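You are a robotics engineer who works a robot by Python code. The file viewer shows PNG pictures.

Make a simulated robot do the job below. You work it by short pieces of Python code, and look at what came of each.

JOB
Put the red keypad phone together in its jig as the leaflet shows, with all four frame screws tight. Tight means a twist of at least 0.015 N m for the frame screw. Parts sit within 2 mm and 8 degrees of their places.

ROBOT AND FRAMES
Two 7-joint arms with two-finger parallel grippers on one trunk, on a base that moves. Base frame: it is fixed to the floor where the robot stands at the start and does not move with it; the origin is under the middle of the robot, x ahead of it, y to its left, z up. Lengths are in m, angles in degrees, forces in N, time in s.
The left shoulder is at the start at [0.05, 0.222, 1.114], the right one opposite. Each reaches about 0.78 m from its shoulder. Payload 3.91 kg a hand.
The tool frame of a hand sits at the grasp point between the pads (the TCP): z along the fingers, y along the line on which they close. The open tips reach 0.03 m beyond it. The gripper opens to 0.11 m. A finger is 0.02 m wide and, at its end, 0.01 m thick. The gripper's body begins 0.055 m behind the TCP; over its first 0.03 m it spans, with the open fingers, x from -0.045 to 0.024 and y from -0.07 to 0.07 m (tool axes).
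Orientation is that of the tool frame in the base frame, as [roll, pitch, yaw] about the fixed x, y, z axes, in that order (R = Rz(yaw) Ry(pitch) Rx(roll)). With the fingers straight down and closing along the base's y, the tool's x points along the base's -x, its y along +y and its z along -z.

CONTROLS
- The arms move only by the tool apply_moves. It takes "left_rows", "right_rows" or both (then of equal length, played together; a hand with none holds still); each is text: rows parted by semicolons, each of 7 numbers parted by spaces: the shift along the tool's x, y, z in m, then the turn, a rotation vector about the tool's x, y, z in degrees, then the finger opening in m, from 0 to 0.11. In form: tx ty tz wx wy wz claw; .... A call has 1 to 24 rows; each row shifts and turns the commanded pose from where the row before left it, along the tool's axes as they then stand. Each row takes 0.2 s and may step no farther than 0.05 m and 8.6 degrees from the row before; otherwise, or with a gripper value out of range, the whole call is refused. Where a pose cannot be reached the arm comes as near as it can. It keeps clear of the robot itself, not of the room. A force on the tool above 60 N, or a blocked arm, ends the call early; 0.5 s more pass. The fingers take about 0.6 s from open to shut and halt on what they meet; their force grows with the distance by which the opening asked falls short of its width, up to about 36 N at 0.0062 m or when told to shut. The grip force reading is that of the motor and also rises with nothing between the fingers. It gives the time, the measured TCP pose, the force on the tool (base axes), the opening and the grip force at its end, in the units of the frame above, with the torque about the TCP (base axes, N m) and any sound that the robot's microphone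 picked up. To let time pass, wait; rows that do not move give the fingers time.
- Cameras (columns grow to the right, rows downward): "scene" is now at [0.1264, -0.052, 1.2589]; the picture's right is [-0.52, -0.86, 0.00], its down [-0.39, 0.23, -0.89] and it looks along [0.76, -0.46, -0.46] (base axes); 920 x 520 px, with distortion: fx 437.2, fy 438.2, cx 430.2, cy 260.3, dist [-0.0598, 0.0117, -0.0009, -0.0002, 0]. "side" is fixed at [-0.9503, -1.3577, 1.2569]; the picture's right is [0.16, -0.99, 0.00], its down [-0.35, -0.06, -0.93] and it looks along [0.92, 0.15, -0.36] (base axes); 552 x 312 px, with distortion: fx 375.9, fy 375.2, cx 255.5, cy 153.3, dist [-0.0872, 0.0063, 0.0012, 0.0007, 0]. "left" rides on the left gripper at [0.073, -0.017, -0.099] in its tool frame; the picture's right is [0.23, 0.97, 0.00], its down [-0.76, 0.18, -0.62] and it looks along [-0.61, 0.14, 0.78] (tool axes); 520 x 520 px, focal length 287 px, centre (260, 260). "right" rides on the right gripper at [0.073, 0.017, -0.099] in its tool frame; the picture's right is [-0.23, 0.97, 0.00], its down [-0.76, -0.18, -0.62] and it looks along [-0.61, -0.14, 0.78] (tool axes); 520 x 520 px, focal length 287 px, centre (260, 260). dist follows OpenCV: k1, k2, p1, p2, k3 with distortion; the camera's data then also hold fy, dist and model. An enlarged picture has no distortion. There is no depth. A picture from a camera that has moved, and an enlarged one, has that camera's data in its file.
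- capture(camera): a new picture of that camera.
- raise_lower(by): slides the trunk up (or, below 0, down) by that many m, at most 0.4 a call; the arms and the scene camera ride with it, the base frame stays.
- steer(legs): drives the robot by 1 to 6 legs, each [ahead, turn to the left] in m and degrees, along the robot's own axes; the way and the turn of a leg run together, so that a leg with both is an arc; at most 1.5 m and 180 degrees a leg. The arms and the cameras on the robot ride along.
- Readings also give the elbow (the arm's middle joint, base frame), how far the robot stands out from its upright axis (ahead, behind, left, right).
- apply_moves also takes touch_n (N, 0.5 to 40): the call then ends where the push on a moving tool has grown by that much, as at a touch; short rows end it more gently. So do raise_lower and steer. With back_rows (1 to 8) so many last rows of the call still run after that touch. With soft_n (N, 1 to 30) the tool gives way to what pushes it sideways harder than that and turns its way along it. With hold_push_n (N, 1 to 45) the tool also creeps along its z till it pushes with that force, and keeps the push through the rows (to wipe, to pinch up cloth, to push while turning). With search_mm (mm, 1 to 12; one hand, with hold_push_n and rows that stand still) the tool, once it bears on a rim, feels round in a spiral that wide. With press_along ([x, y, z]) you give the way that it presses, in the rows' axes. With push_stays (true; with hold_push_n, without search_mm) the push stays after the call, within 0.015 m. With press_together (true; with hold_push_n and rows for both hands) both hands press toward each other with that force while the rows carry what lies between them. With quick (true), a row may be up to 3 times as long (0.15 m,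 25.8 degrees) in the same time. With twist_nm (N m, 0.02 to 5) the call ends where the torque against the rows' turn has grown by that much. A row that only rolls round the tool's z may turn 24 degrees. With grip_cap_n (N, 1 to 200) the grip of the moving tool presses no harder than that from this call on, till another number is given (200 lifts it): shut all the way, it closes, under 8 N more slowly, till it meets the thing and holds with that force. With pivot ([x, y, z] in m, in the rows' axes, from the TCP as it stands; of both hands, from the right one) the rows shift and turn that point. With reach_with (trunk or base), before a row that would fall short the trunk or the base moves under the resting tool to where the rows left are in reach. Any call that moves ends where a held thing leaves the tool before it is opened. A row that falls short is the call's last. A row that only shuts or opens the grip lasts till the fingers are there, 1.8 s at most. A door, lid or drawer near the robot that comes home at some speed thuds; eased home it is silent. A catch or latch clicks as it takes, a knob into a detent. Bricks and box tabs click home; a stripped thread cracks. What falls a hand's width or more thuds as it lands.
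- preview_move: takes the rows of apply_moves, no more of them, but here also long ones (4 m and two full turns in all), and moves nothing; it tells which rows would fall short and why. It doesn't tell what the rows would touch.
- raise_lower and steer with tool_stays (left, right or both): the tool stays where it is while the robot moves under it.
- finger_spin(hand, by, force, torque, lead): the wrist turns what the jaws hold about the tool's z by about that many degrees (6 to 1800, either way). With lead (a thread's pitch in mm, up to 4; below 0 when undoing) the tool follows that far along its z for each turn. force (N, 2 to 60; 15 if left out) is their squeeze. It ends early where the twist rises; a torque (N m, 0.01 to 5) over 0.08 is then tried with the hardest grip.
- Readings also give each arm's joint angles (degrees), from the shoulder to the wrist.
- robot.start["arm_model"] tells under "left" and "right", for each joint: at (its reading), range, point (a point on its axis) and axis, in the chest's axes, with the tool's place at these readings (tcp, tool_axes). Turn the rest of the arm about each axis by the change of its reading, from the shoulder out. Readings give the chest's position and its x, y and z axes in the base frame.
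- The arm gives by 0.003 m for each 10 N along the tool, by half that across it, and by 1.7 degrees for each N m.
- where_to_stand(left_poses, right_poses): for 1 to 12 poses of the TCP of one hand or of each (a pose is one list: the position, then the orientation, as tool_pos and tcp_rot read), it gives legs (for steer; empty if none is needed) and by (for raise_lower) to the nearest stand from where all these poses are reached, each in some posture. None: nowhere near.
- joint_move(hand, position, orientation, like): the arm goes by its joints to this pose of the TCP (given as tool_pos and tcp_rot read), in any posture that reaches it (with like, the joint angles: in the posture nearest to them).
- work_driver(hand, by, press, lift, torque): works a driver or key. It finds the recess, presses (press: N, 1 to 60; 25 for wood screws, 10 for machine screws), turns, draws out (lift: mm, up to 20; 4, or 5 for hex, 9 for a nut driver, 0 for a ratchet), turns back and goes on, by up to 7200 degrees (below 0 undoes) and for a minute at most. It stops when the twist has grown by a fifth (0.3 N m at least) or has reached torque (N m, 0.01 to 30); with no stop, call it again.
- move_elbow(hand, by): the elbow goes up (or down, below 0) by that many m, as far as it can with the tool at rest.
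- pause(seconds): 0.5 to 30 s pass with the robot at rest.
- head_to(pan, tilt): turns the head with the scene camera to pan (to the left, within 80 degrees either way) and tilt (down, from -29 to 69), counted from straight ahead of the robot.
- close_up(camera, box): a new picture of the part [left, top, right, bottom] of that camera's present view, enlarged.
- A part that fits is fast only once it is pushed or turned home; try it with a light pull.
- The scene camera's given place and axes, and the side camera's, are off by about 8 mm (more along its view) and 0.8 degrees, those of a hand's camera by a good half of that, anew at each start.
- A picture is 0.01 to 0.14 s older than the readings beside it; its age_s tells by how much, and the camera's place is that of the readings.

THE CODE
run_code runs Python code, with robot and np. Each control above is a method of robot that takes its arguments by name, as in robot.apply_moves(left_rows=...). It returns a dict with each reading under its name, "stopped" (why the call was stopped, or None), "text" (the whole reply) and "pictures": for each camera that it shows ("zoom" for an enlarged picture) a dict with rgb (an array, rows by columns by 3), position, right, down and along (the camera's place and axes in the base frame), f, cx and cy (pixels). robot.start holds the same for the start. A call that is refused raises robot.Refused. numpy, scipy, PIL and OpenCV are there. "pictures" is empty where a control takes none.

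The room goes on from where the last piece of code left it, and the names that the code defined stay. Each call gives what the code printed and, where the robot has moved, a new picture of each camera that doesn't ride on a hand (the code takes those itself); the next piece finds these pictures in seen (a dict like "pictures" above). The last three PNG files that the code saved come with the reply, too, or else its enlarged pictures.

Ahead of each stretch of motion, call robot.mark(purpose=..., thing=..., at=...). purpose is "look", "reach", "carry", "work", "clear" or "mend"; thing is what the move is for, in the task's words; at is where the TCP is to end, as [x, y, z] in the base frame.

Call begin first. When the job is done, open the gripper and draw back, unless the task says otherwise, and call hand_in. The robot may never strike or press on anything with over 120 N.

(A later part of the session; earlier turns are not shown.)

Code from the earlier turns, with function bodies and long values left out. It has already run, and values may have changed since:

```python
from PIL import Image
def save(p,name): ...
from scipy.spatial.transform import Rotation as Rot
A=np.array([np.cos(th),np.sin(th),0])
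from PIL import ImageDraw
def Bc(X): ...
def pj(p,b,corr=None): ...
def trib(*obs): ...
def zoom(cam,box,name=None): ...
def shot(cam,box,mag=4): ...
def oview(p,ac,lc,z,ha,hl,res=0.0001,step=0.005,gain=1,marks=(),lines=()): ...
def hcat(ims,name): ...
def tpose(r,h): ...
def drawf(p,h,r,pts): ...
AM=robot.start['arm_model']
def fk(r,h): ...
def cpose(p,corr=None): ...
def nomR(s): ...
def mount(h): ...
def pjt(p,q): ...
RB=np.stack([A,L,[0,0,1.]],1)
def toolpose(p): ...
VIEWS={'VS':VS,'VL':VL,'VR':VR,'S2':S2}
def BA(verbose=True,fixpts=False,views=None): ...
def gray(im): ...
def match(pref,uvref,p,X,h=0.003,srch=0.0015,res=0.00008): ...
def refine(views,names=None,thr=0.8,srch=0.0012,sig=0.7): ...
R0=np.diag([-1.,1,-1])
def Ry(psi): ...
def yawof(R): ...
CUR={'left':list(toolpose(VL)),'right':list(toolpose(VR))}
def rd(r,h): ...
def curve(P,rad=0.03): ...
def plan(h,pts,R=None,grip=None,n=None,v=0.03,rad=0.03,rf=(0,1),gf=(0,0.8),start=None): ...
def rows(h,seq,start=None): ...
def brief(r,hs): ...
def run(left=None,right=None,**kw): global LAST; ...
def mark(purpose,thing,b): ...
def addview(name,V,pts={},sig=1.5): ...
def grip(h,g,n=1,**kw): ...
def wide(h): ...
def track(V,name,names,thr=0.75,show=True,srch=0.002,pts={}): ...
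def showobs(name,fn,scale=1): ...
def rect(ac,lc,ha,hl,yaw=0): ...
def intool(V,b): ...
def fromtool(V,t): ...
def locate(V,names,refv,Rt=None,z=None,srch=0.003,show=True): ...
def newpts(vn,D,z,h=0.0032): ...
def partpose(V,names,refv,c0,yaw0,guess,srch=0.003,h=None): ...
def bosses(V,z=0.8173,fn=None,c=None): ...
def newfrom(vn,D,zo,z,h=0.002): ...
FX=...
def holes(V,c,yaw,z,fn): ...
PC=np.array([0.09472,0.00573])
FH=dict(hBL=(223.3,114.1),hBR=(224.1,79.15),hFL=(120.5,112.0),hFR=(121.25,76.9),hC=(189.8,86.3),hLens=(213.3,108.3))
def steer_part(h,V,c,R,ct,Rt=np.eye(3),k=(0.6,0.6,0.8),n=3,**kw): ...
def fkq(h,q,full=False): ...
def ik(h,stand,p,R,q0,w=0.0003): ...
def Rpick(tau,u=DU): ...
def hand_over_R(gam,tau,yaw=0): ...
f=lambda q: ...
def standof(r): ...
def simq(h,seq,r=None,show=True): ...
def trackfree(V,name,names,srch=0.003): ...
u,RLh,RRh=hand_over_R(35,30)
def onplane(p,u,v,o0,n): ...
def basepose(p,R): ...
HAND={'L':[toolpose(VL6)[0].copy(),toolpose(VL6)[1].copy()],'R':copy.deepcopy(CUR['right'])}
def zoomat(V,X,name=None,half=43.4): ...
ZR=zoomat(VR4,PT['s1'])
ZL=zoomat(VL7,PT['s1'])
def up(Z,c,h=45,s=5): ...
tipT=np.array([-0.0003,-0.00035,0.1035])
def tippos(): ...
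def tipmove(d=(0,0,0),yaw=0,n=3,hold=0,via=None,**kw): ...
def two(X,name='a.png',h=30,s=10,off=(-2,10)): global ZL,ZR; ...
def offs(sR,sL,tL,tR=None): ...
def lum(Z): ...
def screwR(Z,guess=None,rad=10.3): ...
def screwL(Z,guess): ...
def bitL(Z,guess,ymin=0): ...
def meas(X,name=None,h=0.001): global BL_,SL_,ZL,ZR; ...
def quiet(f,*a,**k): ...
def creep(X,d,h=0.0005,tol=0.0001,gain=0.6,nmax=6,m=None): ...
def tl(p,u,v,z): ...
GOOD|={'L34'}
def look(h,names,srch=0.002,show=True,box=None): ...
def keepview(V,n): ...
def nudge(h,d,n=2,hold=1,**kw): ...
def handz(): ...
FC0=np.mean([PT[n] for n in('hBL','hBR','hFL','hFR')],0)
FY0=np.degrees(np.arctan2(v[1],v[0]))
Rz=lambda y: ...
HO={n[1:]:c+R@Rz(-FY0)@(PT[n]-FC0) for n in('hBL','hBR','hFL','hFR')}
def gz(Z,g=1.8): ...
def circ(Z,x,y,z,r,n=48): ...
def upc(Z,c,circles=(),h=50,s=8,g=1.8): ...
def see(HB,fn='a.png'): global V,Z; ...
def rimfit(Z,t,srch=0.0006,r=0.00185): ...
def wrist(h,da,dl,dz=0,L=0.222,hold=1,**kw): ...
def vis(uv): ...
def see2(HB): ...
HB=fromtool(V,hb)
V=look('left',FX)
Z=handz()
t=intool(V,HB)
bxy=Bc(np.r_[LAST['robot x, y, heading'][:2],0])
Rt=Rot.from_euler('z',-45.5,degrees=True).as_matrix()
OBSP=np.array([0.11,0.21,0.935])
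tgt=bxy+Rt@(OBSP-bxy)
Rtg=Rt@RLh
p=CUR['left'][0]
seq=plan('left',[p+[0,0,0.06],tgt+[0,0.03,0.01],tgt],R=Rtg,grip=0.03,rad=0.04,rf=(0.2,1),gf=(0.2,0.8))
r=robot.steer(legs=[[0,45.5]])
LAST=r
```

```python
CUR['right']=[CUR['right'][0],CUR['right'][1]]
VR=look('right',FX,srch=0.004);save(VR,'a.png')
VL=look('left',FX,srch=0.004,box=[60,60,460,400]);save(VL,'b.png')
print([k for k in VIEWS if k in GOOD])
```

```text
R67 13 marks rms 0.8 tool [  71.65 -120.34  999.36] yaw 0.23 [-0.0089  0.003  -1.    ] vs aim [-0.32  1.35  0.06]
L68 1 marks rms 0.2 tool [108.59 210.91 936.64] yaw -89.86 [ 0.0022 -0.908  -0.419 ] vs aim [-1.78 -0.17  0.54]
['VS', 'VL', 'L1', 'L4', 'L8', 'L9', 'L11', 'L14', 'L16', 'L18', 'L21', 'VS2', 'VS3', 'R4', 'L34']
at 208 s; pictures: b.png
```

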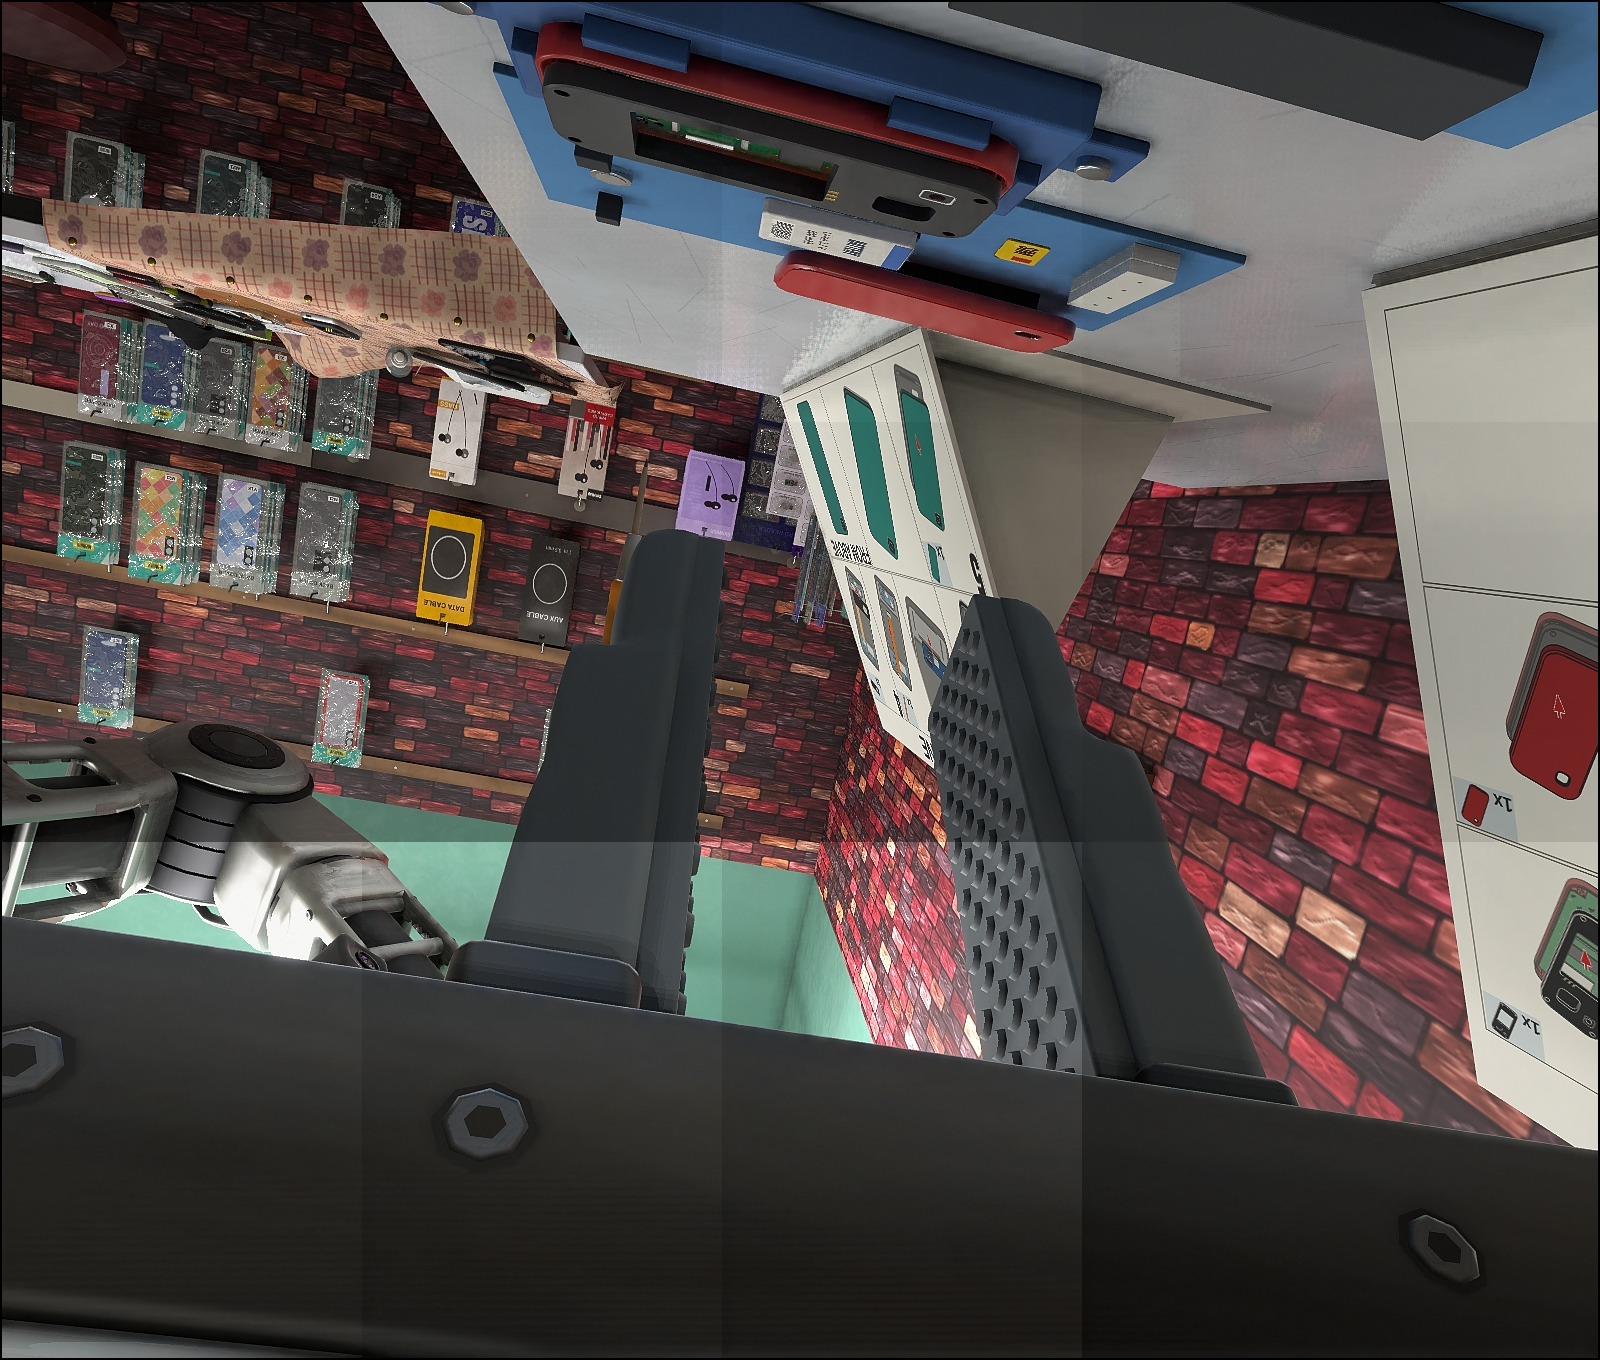

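```python
print(AM['right']['range'],tipT)
c,Rp=partpose(VR,list(FH),'L22',FC0,FY0,(np.r_[PC,0.8238],-0.3))
HN4={'BR':np.array([0.1457,-0.0113,0.8238]),'BL':np.array([0.1459,0.0235,0.8238]),'FL':np.array([0.0429,0.0241,0.8238]),'FR':np.array([0.0427,-0.0108,0.8238])}
st=CUR['right'];allseq=[]
for k in ['BR','BL','FL','FR']:
    tip=HN4[k]+[0,0,0.004];tg=tip-R0@tipT
    seq=plan('right',[np.r_[tg[:2],0.96],tg],R=R0,start=st);st=seq[-1][:2];allseq+=seq
    o=simq('right',allseq,show=False);print(k,round(o[-1][1],4),o[-1][0].round(0),o[-1][2][3].round(3))
oview(VR,0.0944,0.0064,0.8238,0.062,0.035,0.00014,gain=2.2,marks=[HN4[k][:2] for k in HO]).save('a.png')
```

```text
[[-66.0, 170.0], [-23.0, 147.0], [-147.0, 147.0], [2.0, 144.0], [-164.0, 164.0], [-115.0, 115.0], [-172.0, 172.0]] [-0.0003 -0.0003  0.1035]
2 marks; centre [ 94.38   6.65 823.86] rot about a,l,z [ 0.15 -0.21 -0.4 ] rms 0.02
BR 0.0 [ 86.  41. -83.  95.  87. -95.  53.] [-0.042 -0.23   1.099]
BL 0.0 [ 86.  35. -83.  93.  87. -95.  57.] [-0.026 -0.207  1.099]
FL 0.0 [ 85.  45. -83. 119.  89. -95.  74.] [-0.055 -0.246  1.097]
FR 0.0 [ 85.  51. -82. 121.  89. -95.  69.] [-0.08  -0.271  1.098]
at 208 s; pictures: a.png
```

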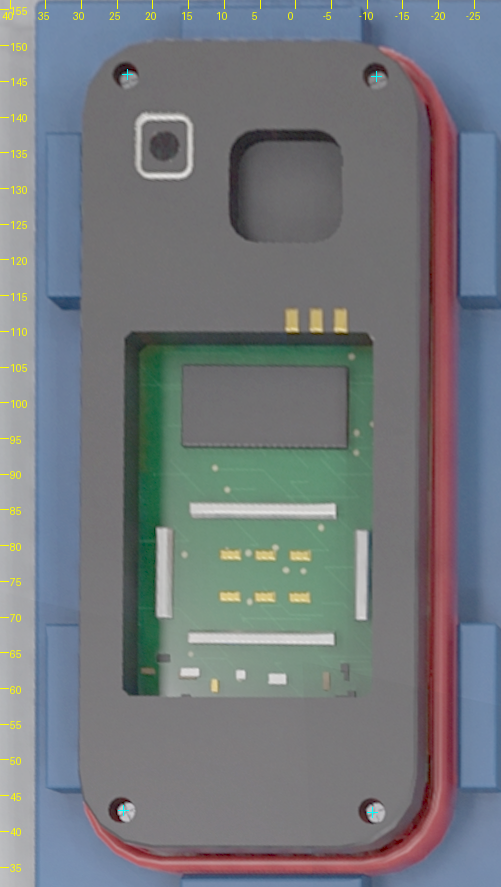

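```python
k='BR';tip=HN4[k]+[0,0,0.0035];tg=tip-R0@tipT+[0.0003,-0.0008,0]
mark('reach','frame screw',tg)
seq=plan('right',[np.r_[tg[:2],0.965],tg],R=R0,rad=0.03,v=0.028)
r=run(right=seq+[seq[-1]]);print(r['right_joint angles'])
def obs2(k,fn='a.png'):
    global VR,ZR,ZL
    VR=look('right',FX,srch=0.003);H=HN4[k]
    ZR=zoomat(VR,H);ZL=zoomat(VL,H)
    tp=fromtool(VR,tipT);print('tip by tracking',(tp*1000).round(2),'off',((H-tp)*1000).round(2))
    out=[]
    for z_ in(ZR,ZL):
        c=pj(z_,H+[0,0,0.001]);I=up(gz(z_,1.8),c,40,7);d=ImageDraw.Draw(I);u,v=[int(round(x)) for x in c]
        for X,col in((H,'cyan'),(tp,'lime'),(np.r_[H[:2],tp[2]],'magenta')):
            q=pj(z_,X);x,y=(q[0]-(u-40)+.5)*7,(q[1]-(v-40)+.5)*7;d.ellipse([x-2,y-2,x+2,y+2],fill=col)
        out.append(I)
    hcat(out,fn);return tp
tp=obs2(k)
```

```text
right t 209.5 pos [145.9  -8.9 929.9] yaw 0.4 z [-0.002 -0.    -1.   ] F [-0.6, 0.4, -0.2]  w 0.0105 gf 36.2
stopped None ["right joints allow a turn about the tool's z of: [120.0, -220.0]"] [0.4404, -0.1891, -21.7] [0.439, -0.1865, 1.1091]
[87.2, 40.6, -84.0, 94.6, 88.3, -94.3, 53.3]
R69 8 marks rms 0.6 tool [145.66  -9.96 929.57] yaw 0.13 [-0.002   0.0015 -1.    ] vs aim [-0.04  1.79 -1.23]
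tip by tracking [145.76 -10.15 826.07] off [-0.06 -1.15 -2.27]
at 210 s; pictures: scene, side, a.png
```

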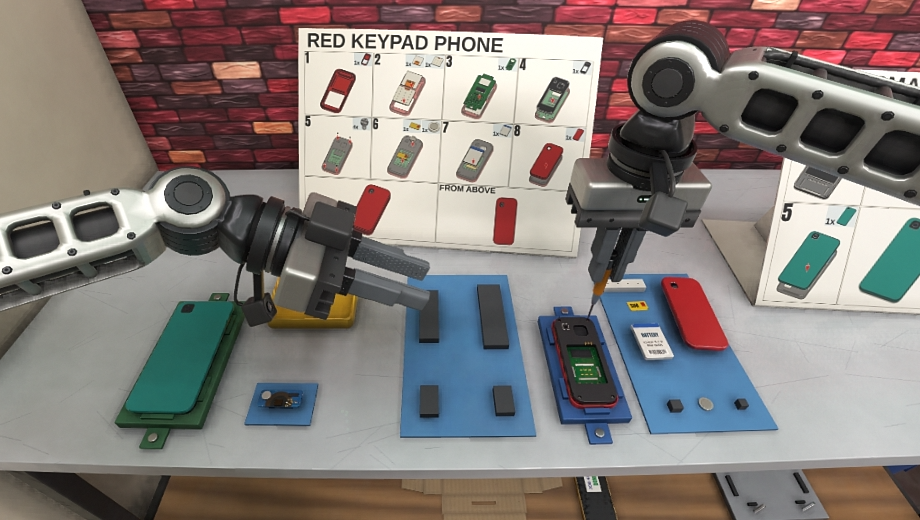

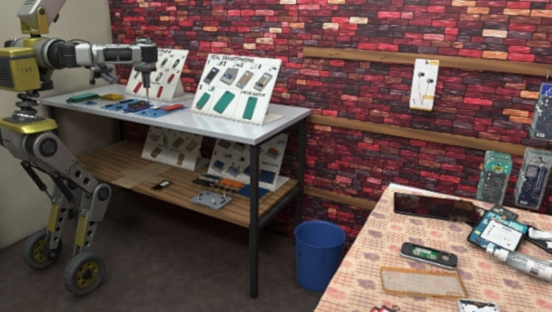

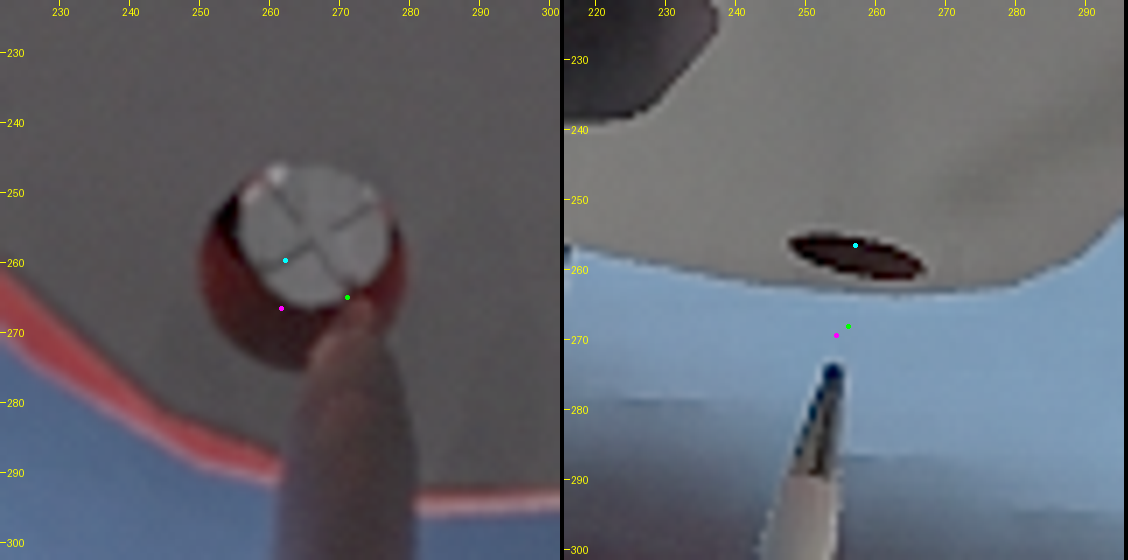

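```python
r=tipmove((0,-0.0008,0),n=1,hold=1)
HN4['BR']=np.array([0.14575,-0.011,0.8238])
tp=obs2(k)
```

```text
right t 210.0 pos [145.9 -10.8 930.4] yaw 0.4 z [-0.003 -0.    -1.   ] F [-0.4, 0.8, -0.3]  w 0.0105 gf 36.1
stopped None ["right joints allow a turn about the tool's z of: [120.0, -220.0]"] [0.4404, -0.1891, -21.7] [0.4391, -0.1865, 1.1091]
R70 8 marks rms 0.6 tool [145.57 -10.8  929.56] yaw 0.12 [-0.0016  0.0019 -1.    ] vs aim [-0.13  1.75 -1.24]
tip by tracking [145.7  -10.95 826.06] off [ 0.05 -0.05 -2.26]
at 210 s; pictures: scene, side, a.png
```

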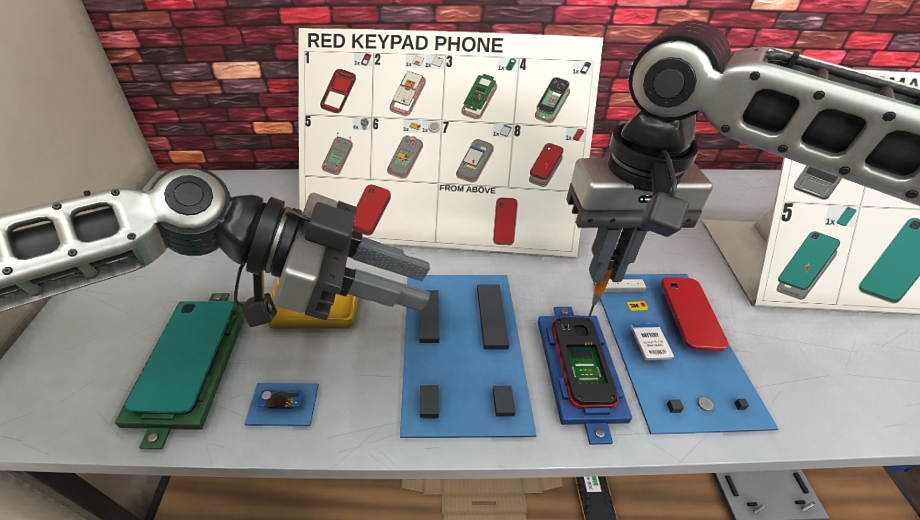

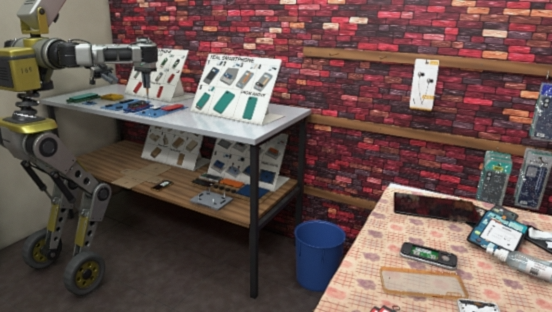

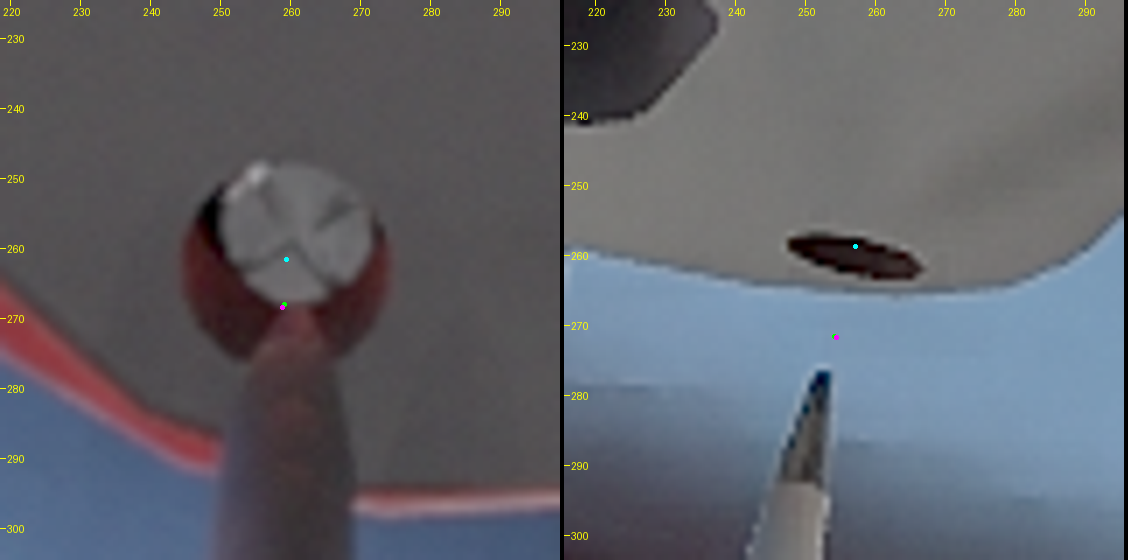

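```python
mark('work','frame screw',CUR['right'][0]-[0,0,0.005])
r=robot.work_driver(hand='right',by=2520,press=10,lift=4,torque=0.022);LAST=r
print(r['text'])
CUR['right']=list(rd(r,'right'))
tp=obs2(k)
```

```text
t: 271.0
left_tool_pos: [0.8604, -0.3106, 0.9361]
left_tcp_rot: [179.7, 65.3, 68.3]
left_wrist_force: [0.3, -0.7, -0.4]
left_torque: [0.0, -0.01, 0.0]
left_grip_width: 0.0296
left_grip_force: 0.1
left_joint angles: [73.0, 48.9, -85.0, 102.9, 133.8, -39.3, -66.1]
left_elbow: [0.8334, 0.1224, 1.0448]
right_tool_pos: [0.8126, -0.5311, 0.9237]
right_tcp_rot: [-179.9, -1.2, 171.9]
right_wrist_force: [0.2, 0.0, 0.1]
right_torque: [0.0, -0.03, -0.02]
right_grip_width: 0.0105
right_grip_force: 35.7
right_joint angles: [75.2, 37.9, -67.5, 93.3, 79.5, -104.6, 38.4]
right_elbow: [0.5619, -0.6537, 1.0504]
trunk travel left (down, up): [-0.347, 0.135]
robot x, y, heading: [0.4404, -0.1891, -21.7]
stands out: [0.527, 0.293, 0.497, 0.462]
chest position: [0.439, -0.1859, 1.1051]
chest axes: [[0.9289, -0.3703, 0.0001], [0.3703, 0.9289, -0.0001], [-0.0001, 0.0001, 1.0]]
head pan, tilt: [0.0, 41.9]
turned: 0.0
stopped: the twist has grown
R71 10 marks rms 0.8 tool [146.73 -11.79 922.32] yaw 13.27 [-0.0223 -0.005  -0.9997] vs aim [-0.14 -0.7  -1.38]
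tip by tracking [144.79 -12.58 818.84] off [0.96 1.58 4.96]
at 271 s; pictures: scene, side, a.png
```

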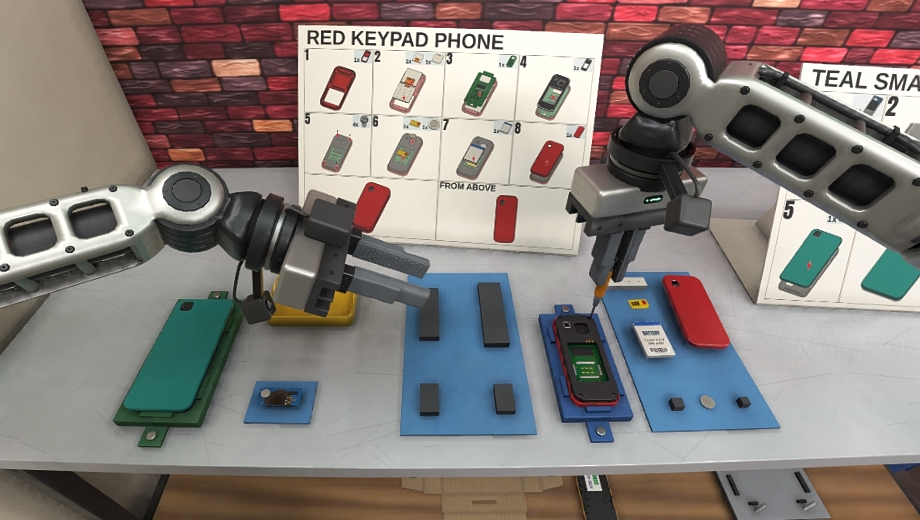

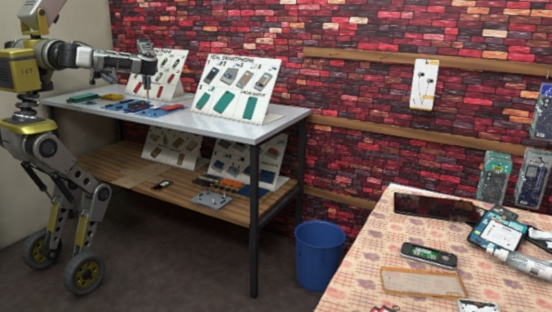

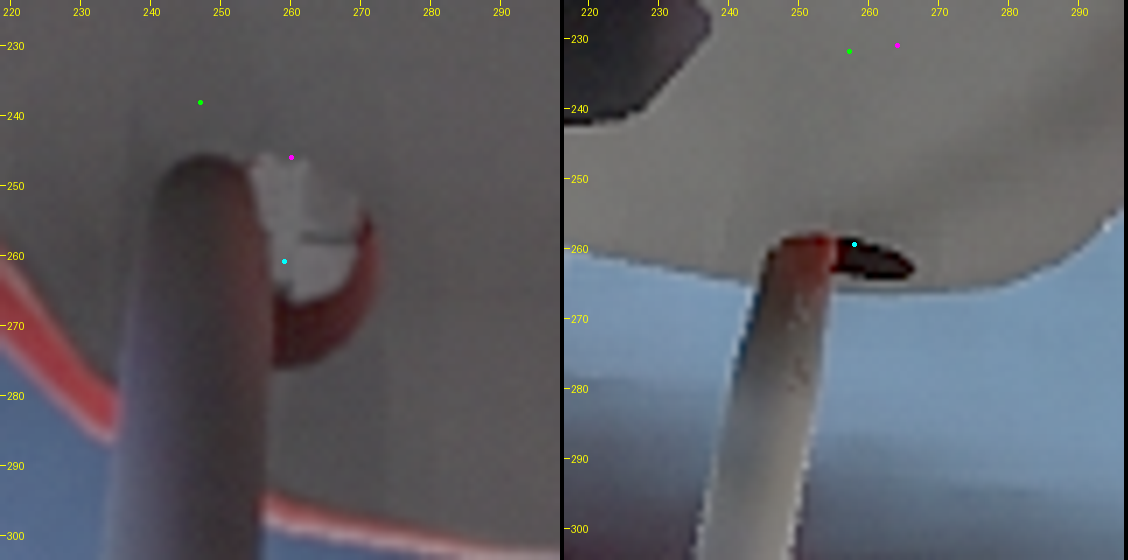

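```python
mark('mend','frame screw',CUR['right'][0]+[0,0,0.007])
p,R=CUR['right'];tp0=p+R@tipT
Rn=Ry(13.3)
d=HN4['BR']-tp;d[2]=0
seq=[(p-R[:,2]*0.003,R,0.0),(p-R[:,2]*0.006,R,0.0)]
tgt=tp0+d+[0,0,0.0072]-Rn@tipT
seq+=plan('right',[tgt],R=Rn,n=2,start=seq[-1][:2])
r=run(right=seq+[seq[-1]]);print(r['right_joint angles'])
tp=obs2(k)
save(ZL,'b.png')
```

```text
right t 272.2 pos [146.5 -10.5 932.3] yaw 13.3 z [-0.003 -0.001 -1.   ] F [0.8, -1.5, -0.3]  w 0.0105 gf 36.3
stopped None ["right joints allow a turn about the tool's z of: [130.0, -210.0]"] [0.4404, -0.1891, -21.7] [0.4385, -0.1855, 1.1069]
[78.0, 39.0, -70.9, 94.2, 81.5, -102.2, 39.2]
R72 10 marks rms 0.8 tool [146.83 -11.01 929.38] yaw 13.33 [-0.0062  0.0003 -1.    ] vs aim [ 1.07 -0.83 -1.54]
tip by tracking [146.56 -11.26 825.88] off [-0.81  0.26 -2.08]
at 272 s; pictures: scene, side, a.png, b.png
```

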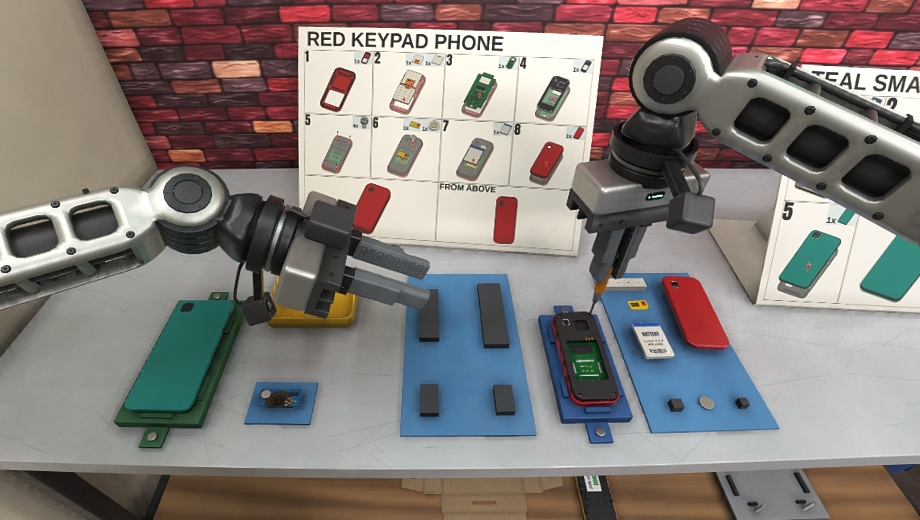

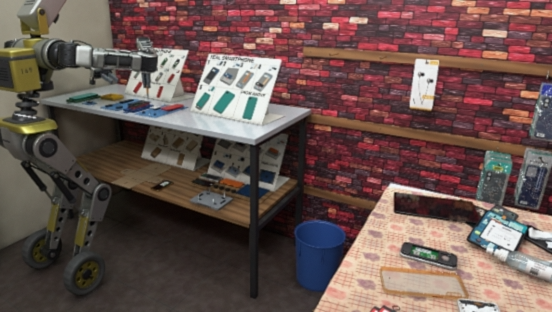

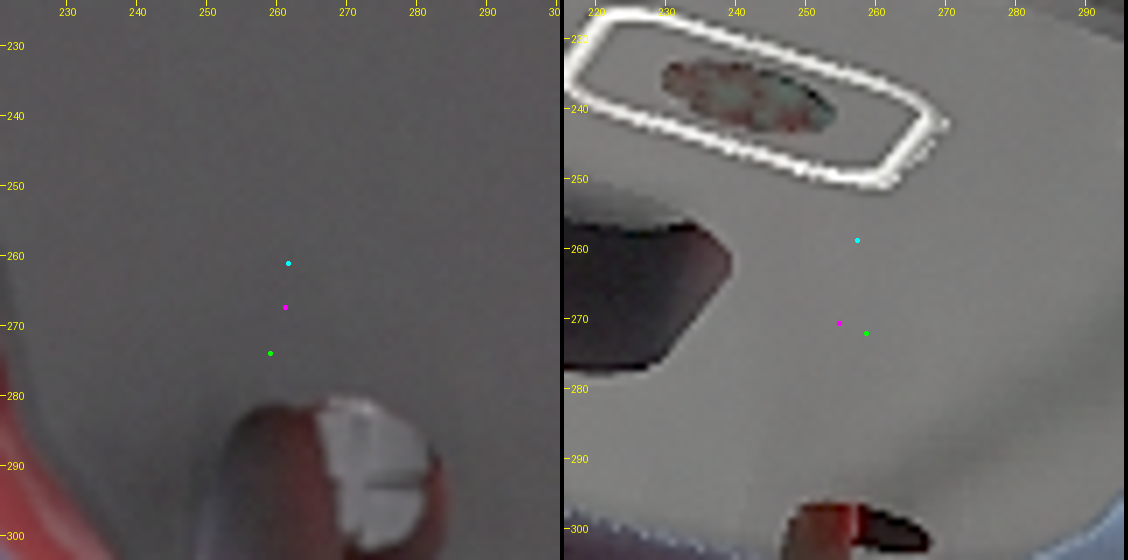

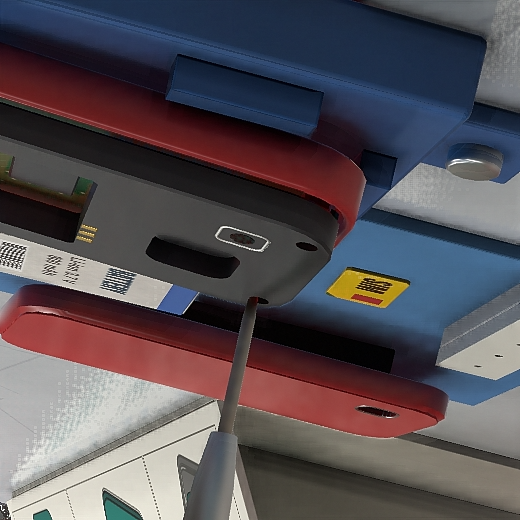

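```python
S=zoom('scene',[510,300,690,445+0],None)
S=shot('scene',[540,290,650,440],5);S['cam']='scene'
Image.fromarray(S['rgb']).save('a.png')
L=shot('left',[170,50,350,150],5);Image.fromarray(L['rgb'][::-1,::-1]).save('b.png')
oview(VR,0.0944,0.0064,0.827,0.075,0.045,0.00016,gain=2.0).save('c.png')
```

```text
Traceback (most recent call last):
  File "code14", line 54, in oview
    im=ortho(p,ac,lc,z,ha,hl,res)
  File "code14", line 51, in ortho
    uv=pj(p,G,corr).astype(np.float32)
       ~~^^^^^^^^^^
  File "code14", line 15, in pj
    o,R=cpose(p,corr);Y=(W(b)-o)@R
                         ~^^^
  File "code14", line 6, in W
    b=np.asarray(b,float);return J0+b[...,0:1]*A+b[...,1:2]*L+b[...,2:3]*np.array([0,0,1.])
                                                 ~~~~~~~~~~^~
TypeError: unsupported operand type(s) for *: 'float' and 'dict'
at 272 s; pictures: a.png, b.png
```

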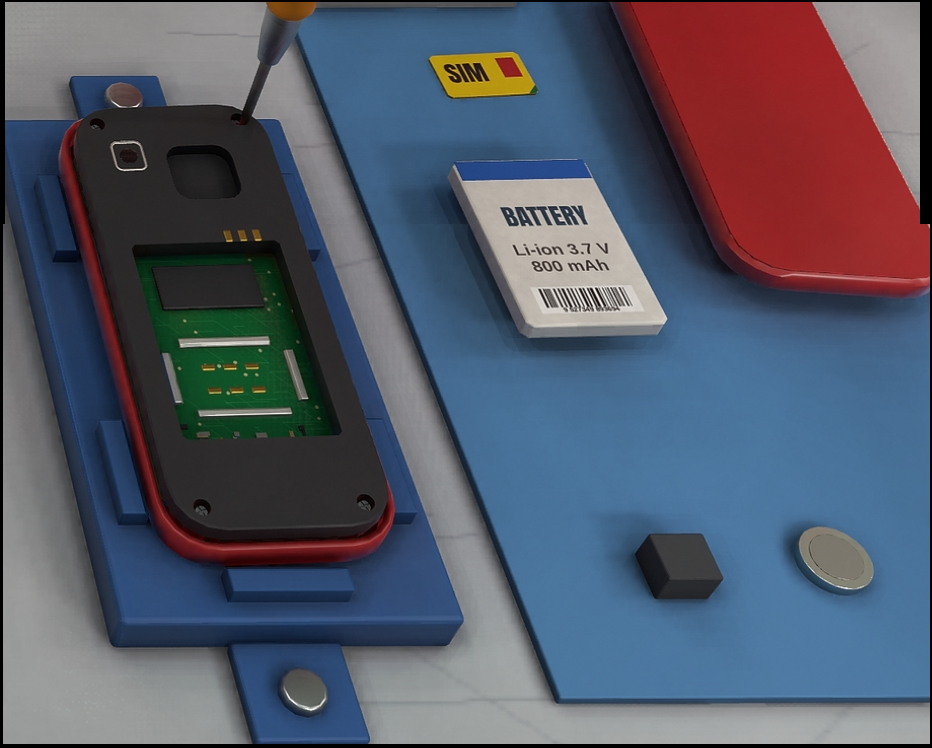

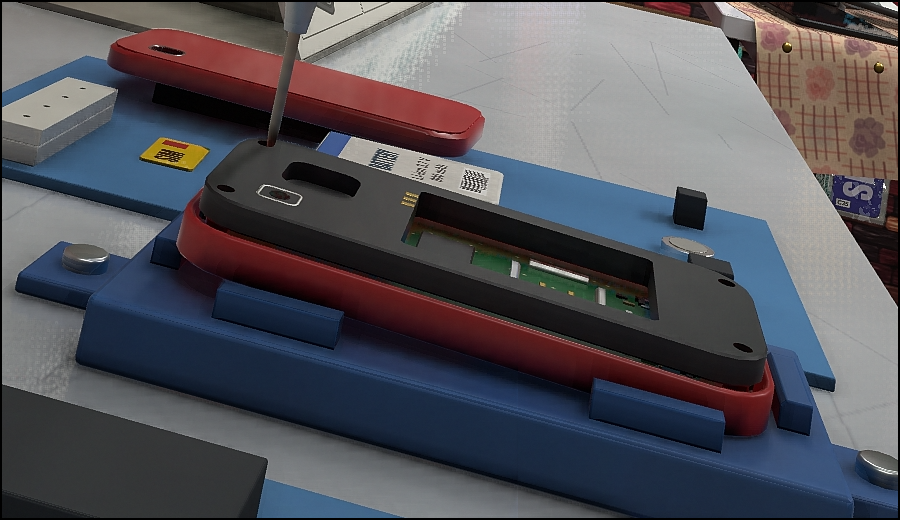

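```python
L=RB[:,1].copy();print(A,L)
p,R=CUR['right']
dd=np.array([144.79-146.56+0.15,-12.58+11.26+0.1,818.84-825.88])/1000
mark('mend','red keypad phone',p+dd)
seq=[(p+[dd[0]*.6,dd[1]*.7,-0.001],R,0.0),(p+[dd[0]*1.1,dd[1],-0.0025],R,0.0),(p+[dd[0]*1.1,dd[1],-0.0045],R,0.0),(p+[dd[0],dd[1],-0.006],R,0.0),(p+dd,R,0.0),(p+dd,R,0.0),(p+dd,R,0.0)]
r=run(right=seq,touch_n=4)
tp=obs2(k,'c.png')
def side(fn='b.png'):
    Ls=shot('left',[170,50,350,150],5);Image.fromarray(Ls['rgb'][::-1,::-1]).save(fn)
side()
```

```text
[ 0.9305 -0.3662  0.    ] [0.3662 0.9305 0.    ]
right t 273.8 pos [145.2 -12.2 923. ] yaw 13.3 z [-0.002 -0.    -1.   ] F [-0.3, -0.4, 1.2] [0.12, -0.59, 0.39] w 0.0105 gf 35.6
stopped None ["right joints allow a turn about the tool's z of: [130.0, -210.0]"] [0.4404, -0.1891, -21.7] [0.4384, -0.1855, 1.107]
R73 10 marks rms 0.8 tool [144.97 -11.97 922.41] yaw 13.35 [-0.0044  0.0011 -1.    ] vs aim [ 0.83 -0.56 -1.47]
tip by tracking [144.88 -12.13 818.91] off [0.87 1.13 4.89]
at 274 s; pictures: scene, side, c.png, b.png
```

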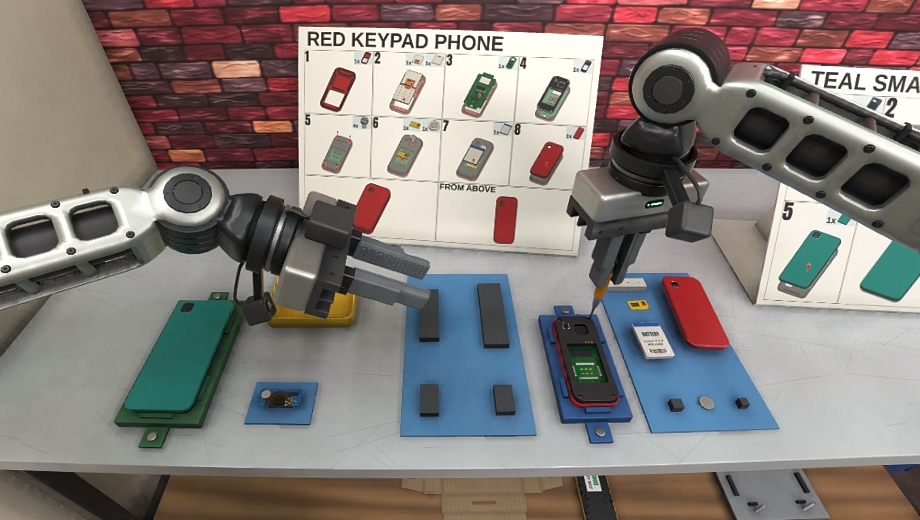

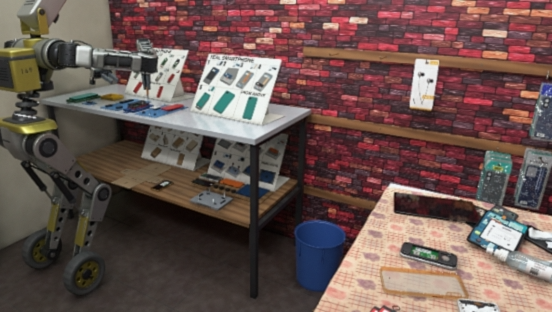

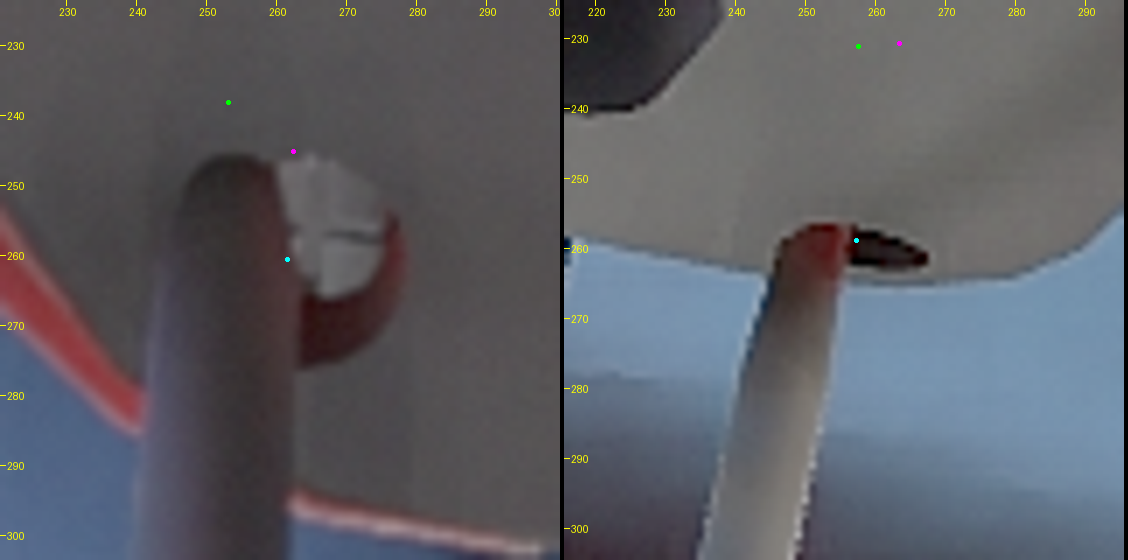

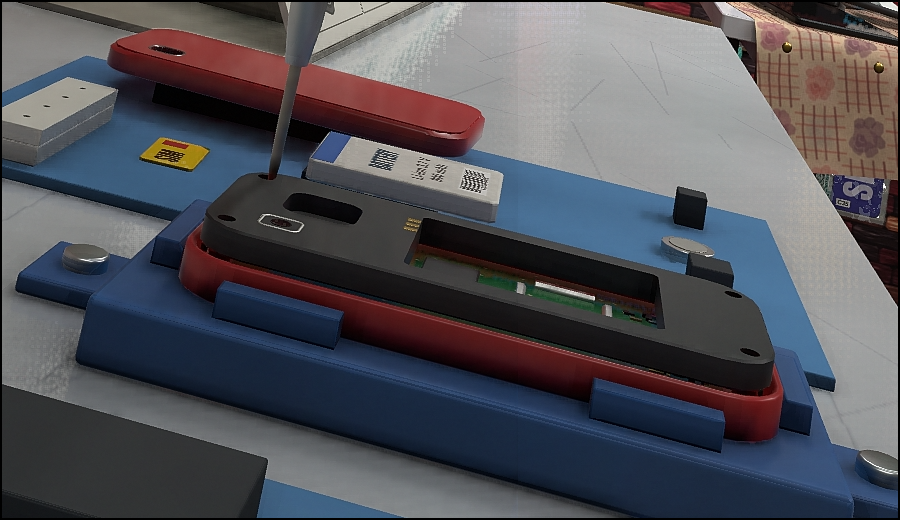

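```python
def Rhold(pitch):
    c_,s_=np.cos(np.radians(pitch)),np.sin(np.radians(pitch))
    return np.array([[0,1,0],[s_,0,-c_],[-c_,0,-s_]],float)
RH=Rhold(40)
def holdpose(a,l,z=0.8238):return np.array([a,l,z])-RH@np.array([0.009,0,0.0305])
hp=holdpose(0.117,-0.001);print(hp)
seqL=plan('left',[hp+[0,0.02,0.03],hp+[0,0,0.006]],R=RH,grip=0.0,rad=0.02,v=0.025,rf=(0,0.8))
o=simq('left',seqL)
print(robot.preview_move(left_rows=rows('left',seqL))['text'])
print(r['right_elbow'],r['left_elbow'])
```

```text
[0.117  0.0166 0.8503]
0.0 [ 74.  46. -87. 102. 132. -38. -64.] elbow [-0.064  0.596  1.048] wrist [0.111 0.369 1.015]
0.0 [ 78.  39. -92. 100. 126. -34. -56.] elbow [-0.038  0.566  1.057] wrist [0.112 0.324 1.013]
0.0 [ 83.  29. -99.  96. 120. -30. -47.] elbow [-0.009  0.521  1.071] wrist [0.114 0.267 1.01 ]
0.0 [  86.   18. -104.   89.  117.  -28.  -39.] elbow [0.012 0.466 1.083] wrist [0.116 0.208 1.007]
0.0 [  85.   10. -105.   82.  116.  -27.  -37.] elbow [0.017 0.428 1.073] wrist [0.117 0.171 0.989]
0.0 [  83.    8. -105.   80.  116.  -27.  -38.] elbow [0.017 0.419 1.066] wrist [0.117 0.162 0.978]
every row is in reach
[0.5588, -0.6638, 1.0596] [0.8329, 0.1223, 1.0468]
at 274 s; pictures: scene, side
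```

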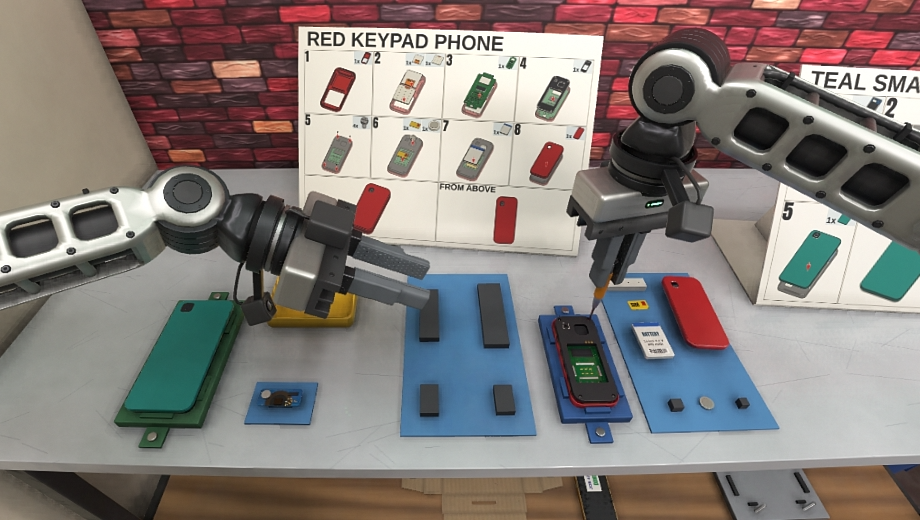

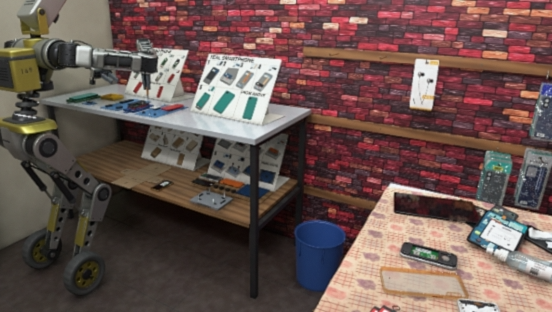

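```python
RH=Rhold(35)
hp=holdpose(0.116,0.000);print(hp)
mark('mend','red keypad phone',hp)
seqL=plan('left',[hp+[0,0.025,0.022],hp+[0,0,0.005]],R=RH,grip=0.0,rad=0.02,v=0.025,rf=(0,0.8))
r=run(left=seqL+[seqL[-1]])
VL2=shot('left',[130,40,390,260],4);VL2['e']=np.zeros(6);Image.fromarray(VL2['rgb'][::-1,::-1]).save('b.png')
Sx=shot('scene',[460,150,720,440],3);Image.fromarray(Sx['rgb']).save('a.png')
```

```text
[0.116  0.0198 0.8487]
left t 276.2 pos [115.9  20.4 852.7] yaw -89.8 z [ 0.002 -0.817 -0.576] F [0.0, -0.3, -0.6]  w 0.0001 gf 0.0
stopped None ["left joints allow a turn about the tool's z of: [130.0, -250.0]"] [0.4404, -0.1891, -21.7] [0.4386, -0.1848, 1.1162]
at 276 s; pictures: scene, side, b.png, a.png
```

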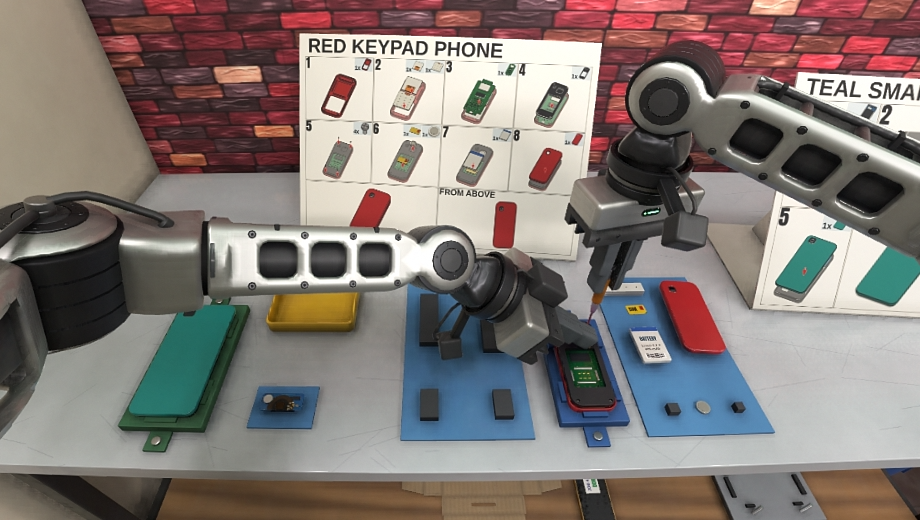

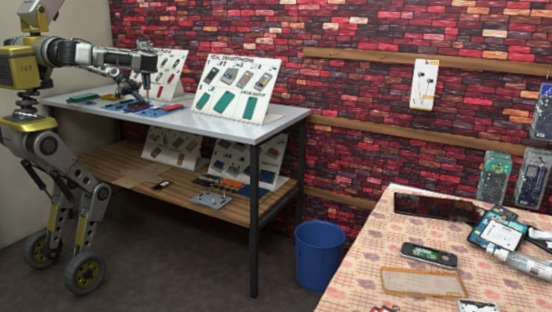

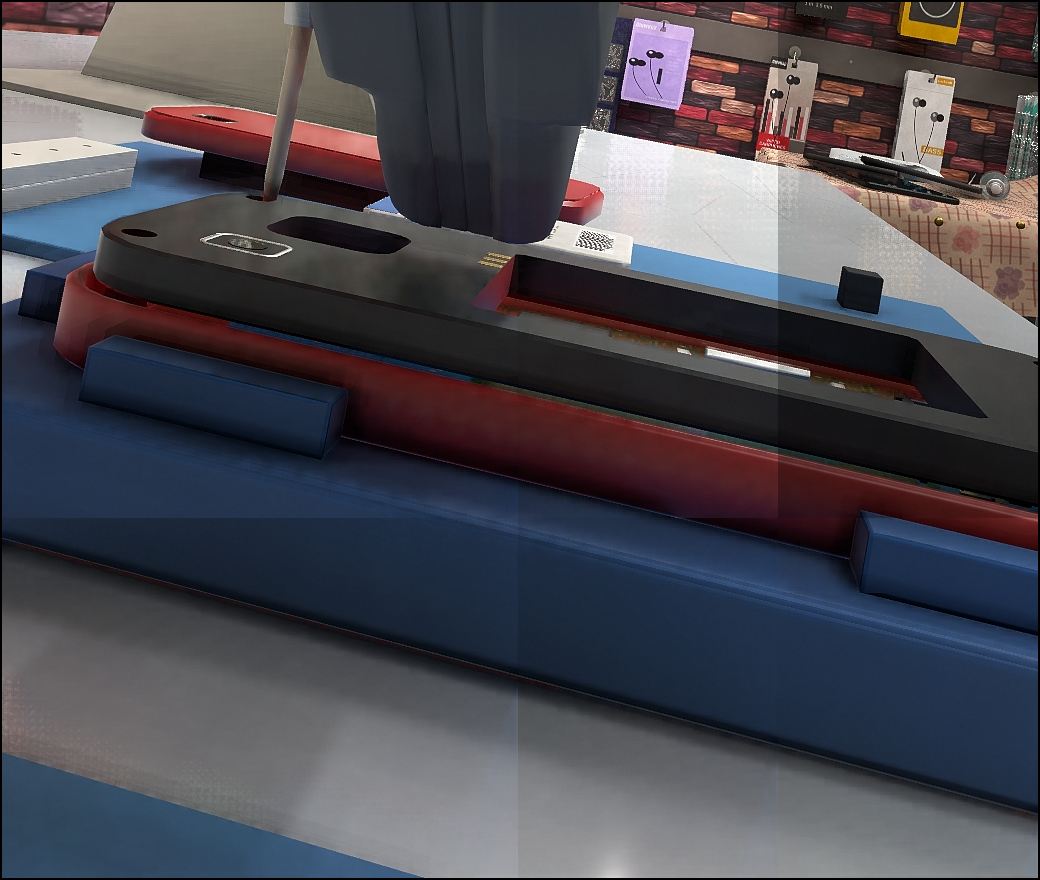

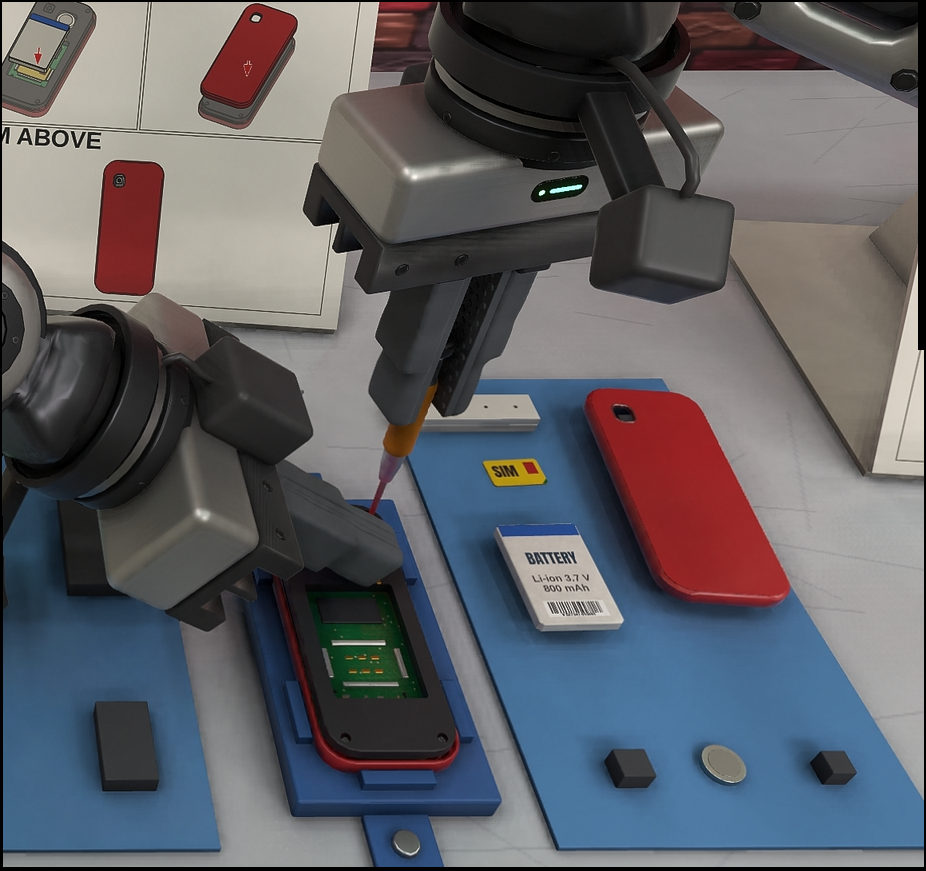

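```python
p,R=CUR['left']
seq=[(p+[0,0,-d_],R,0.0) for d_ in(0.003,0.004,0.005,0.006,0.007,0.008)]
r=run(left=seq+[seq[-1]]*2,touch_n=9)
r=robot.pause(seconds=0.5);LAST=r;brief(r,['left','right'])
VL2=shot('left',[230,130,360,260],4);VL2['e']=np.zeros(6);Image.fromarray(VL2['rgb'][::-1,::-1]).save('b.png')
```

```text
left t 278.0 pos [116.6  19.8 849.3] yaw -89.7 z [ 0.006 -0.823 -0.568] F [-0.6, -0.1, 7.4] [-0.16, -0.31, 7.16] w 0.0001 gf 0.1
stopped None ["left joints allow a turn about the tool's z of: [130.0, -250.0]"] [0.4404, -0.1891, -21.7] [0.4383, -0.1845, 1.1162]
left t 278.5 pos [116.5  19.9 849.2] yaw -89.7 z [ 0.006 -0.823 -0.568] F [0.0, -1.2, 7.6] [0.61, -0.04, 7.65] w 0.0001 gf 0.1
right t 278.5 pos [145.  -12.1 922.8] yaw 13.3 z [-0.002 -0.    -1.   ] F [0.8, -0.8, -0.1] [0.61, -0.25, 0.19] w 0.0105 gf 36.0
stopped None [] [0.4404, -0.1891, -21.7] [0.4383, -0.1845, 1.1162]
at 279 s; pictures: scene, side, b.png
```

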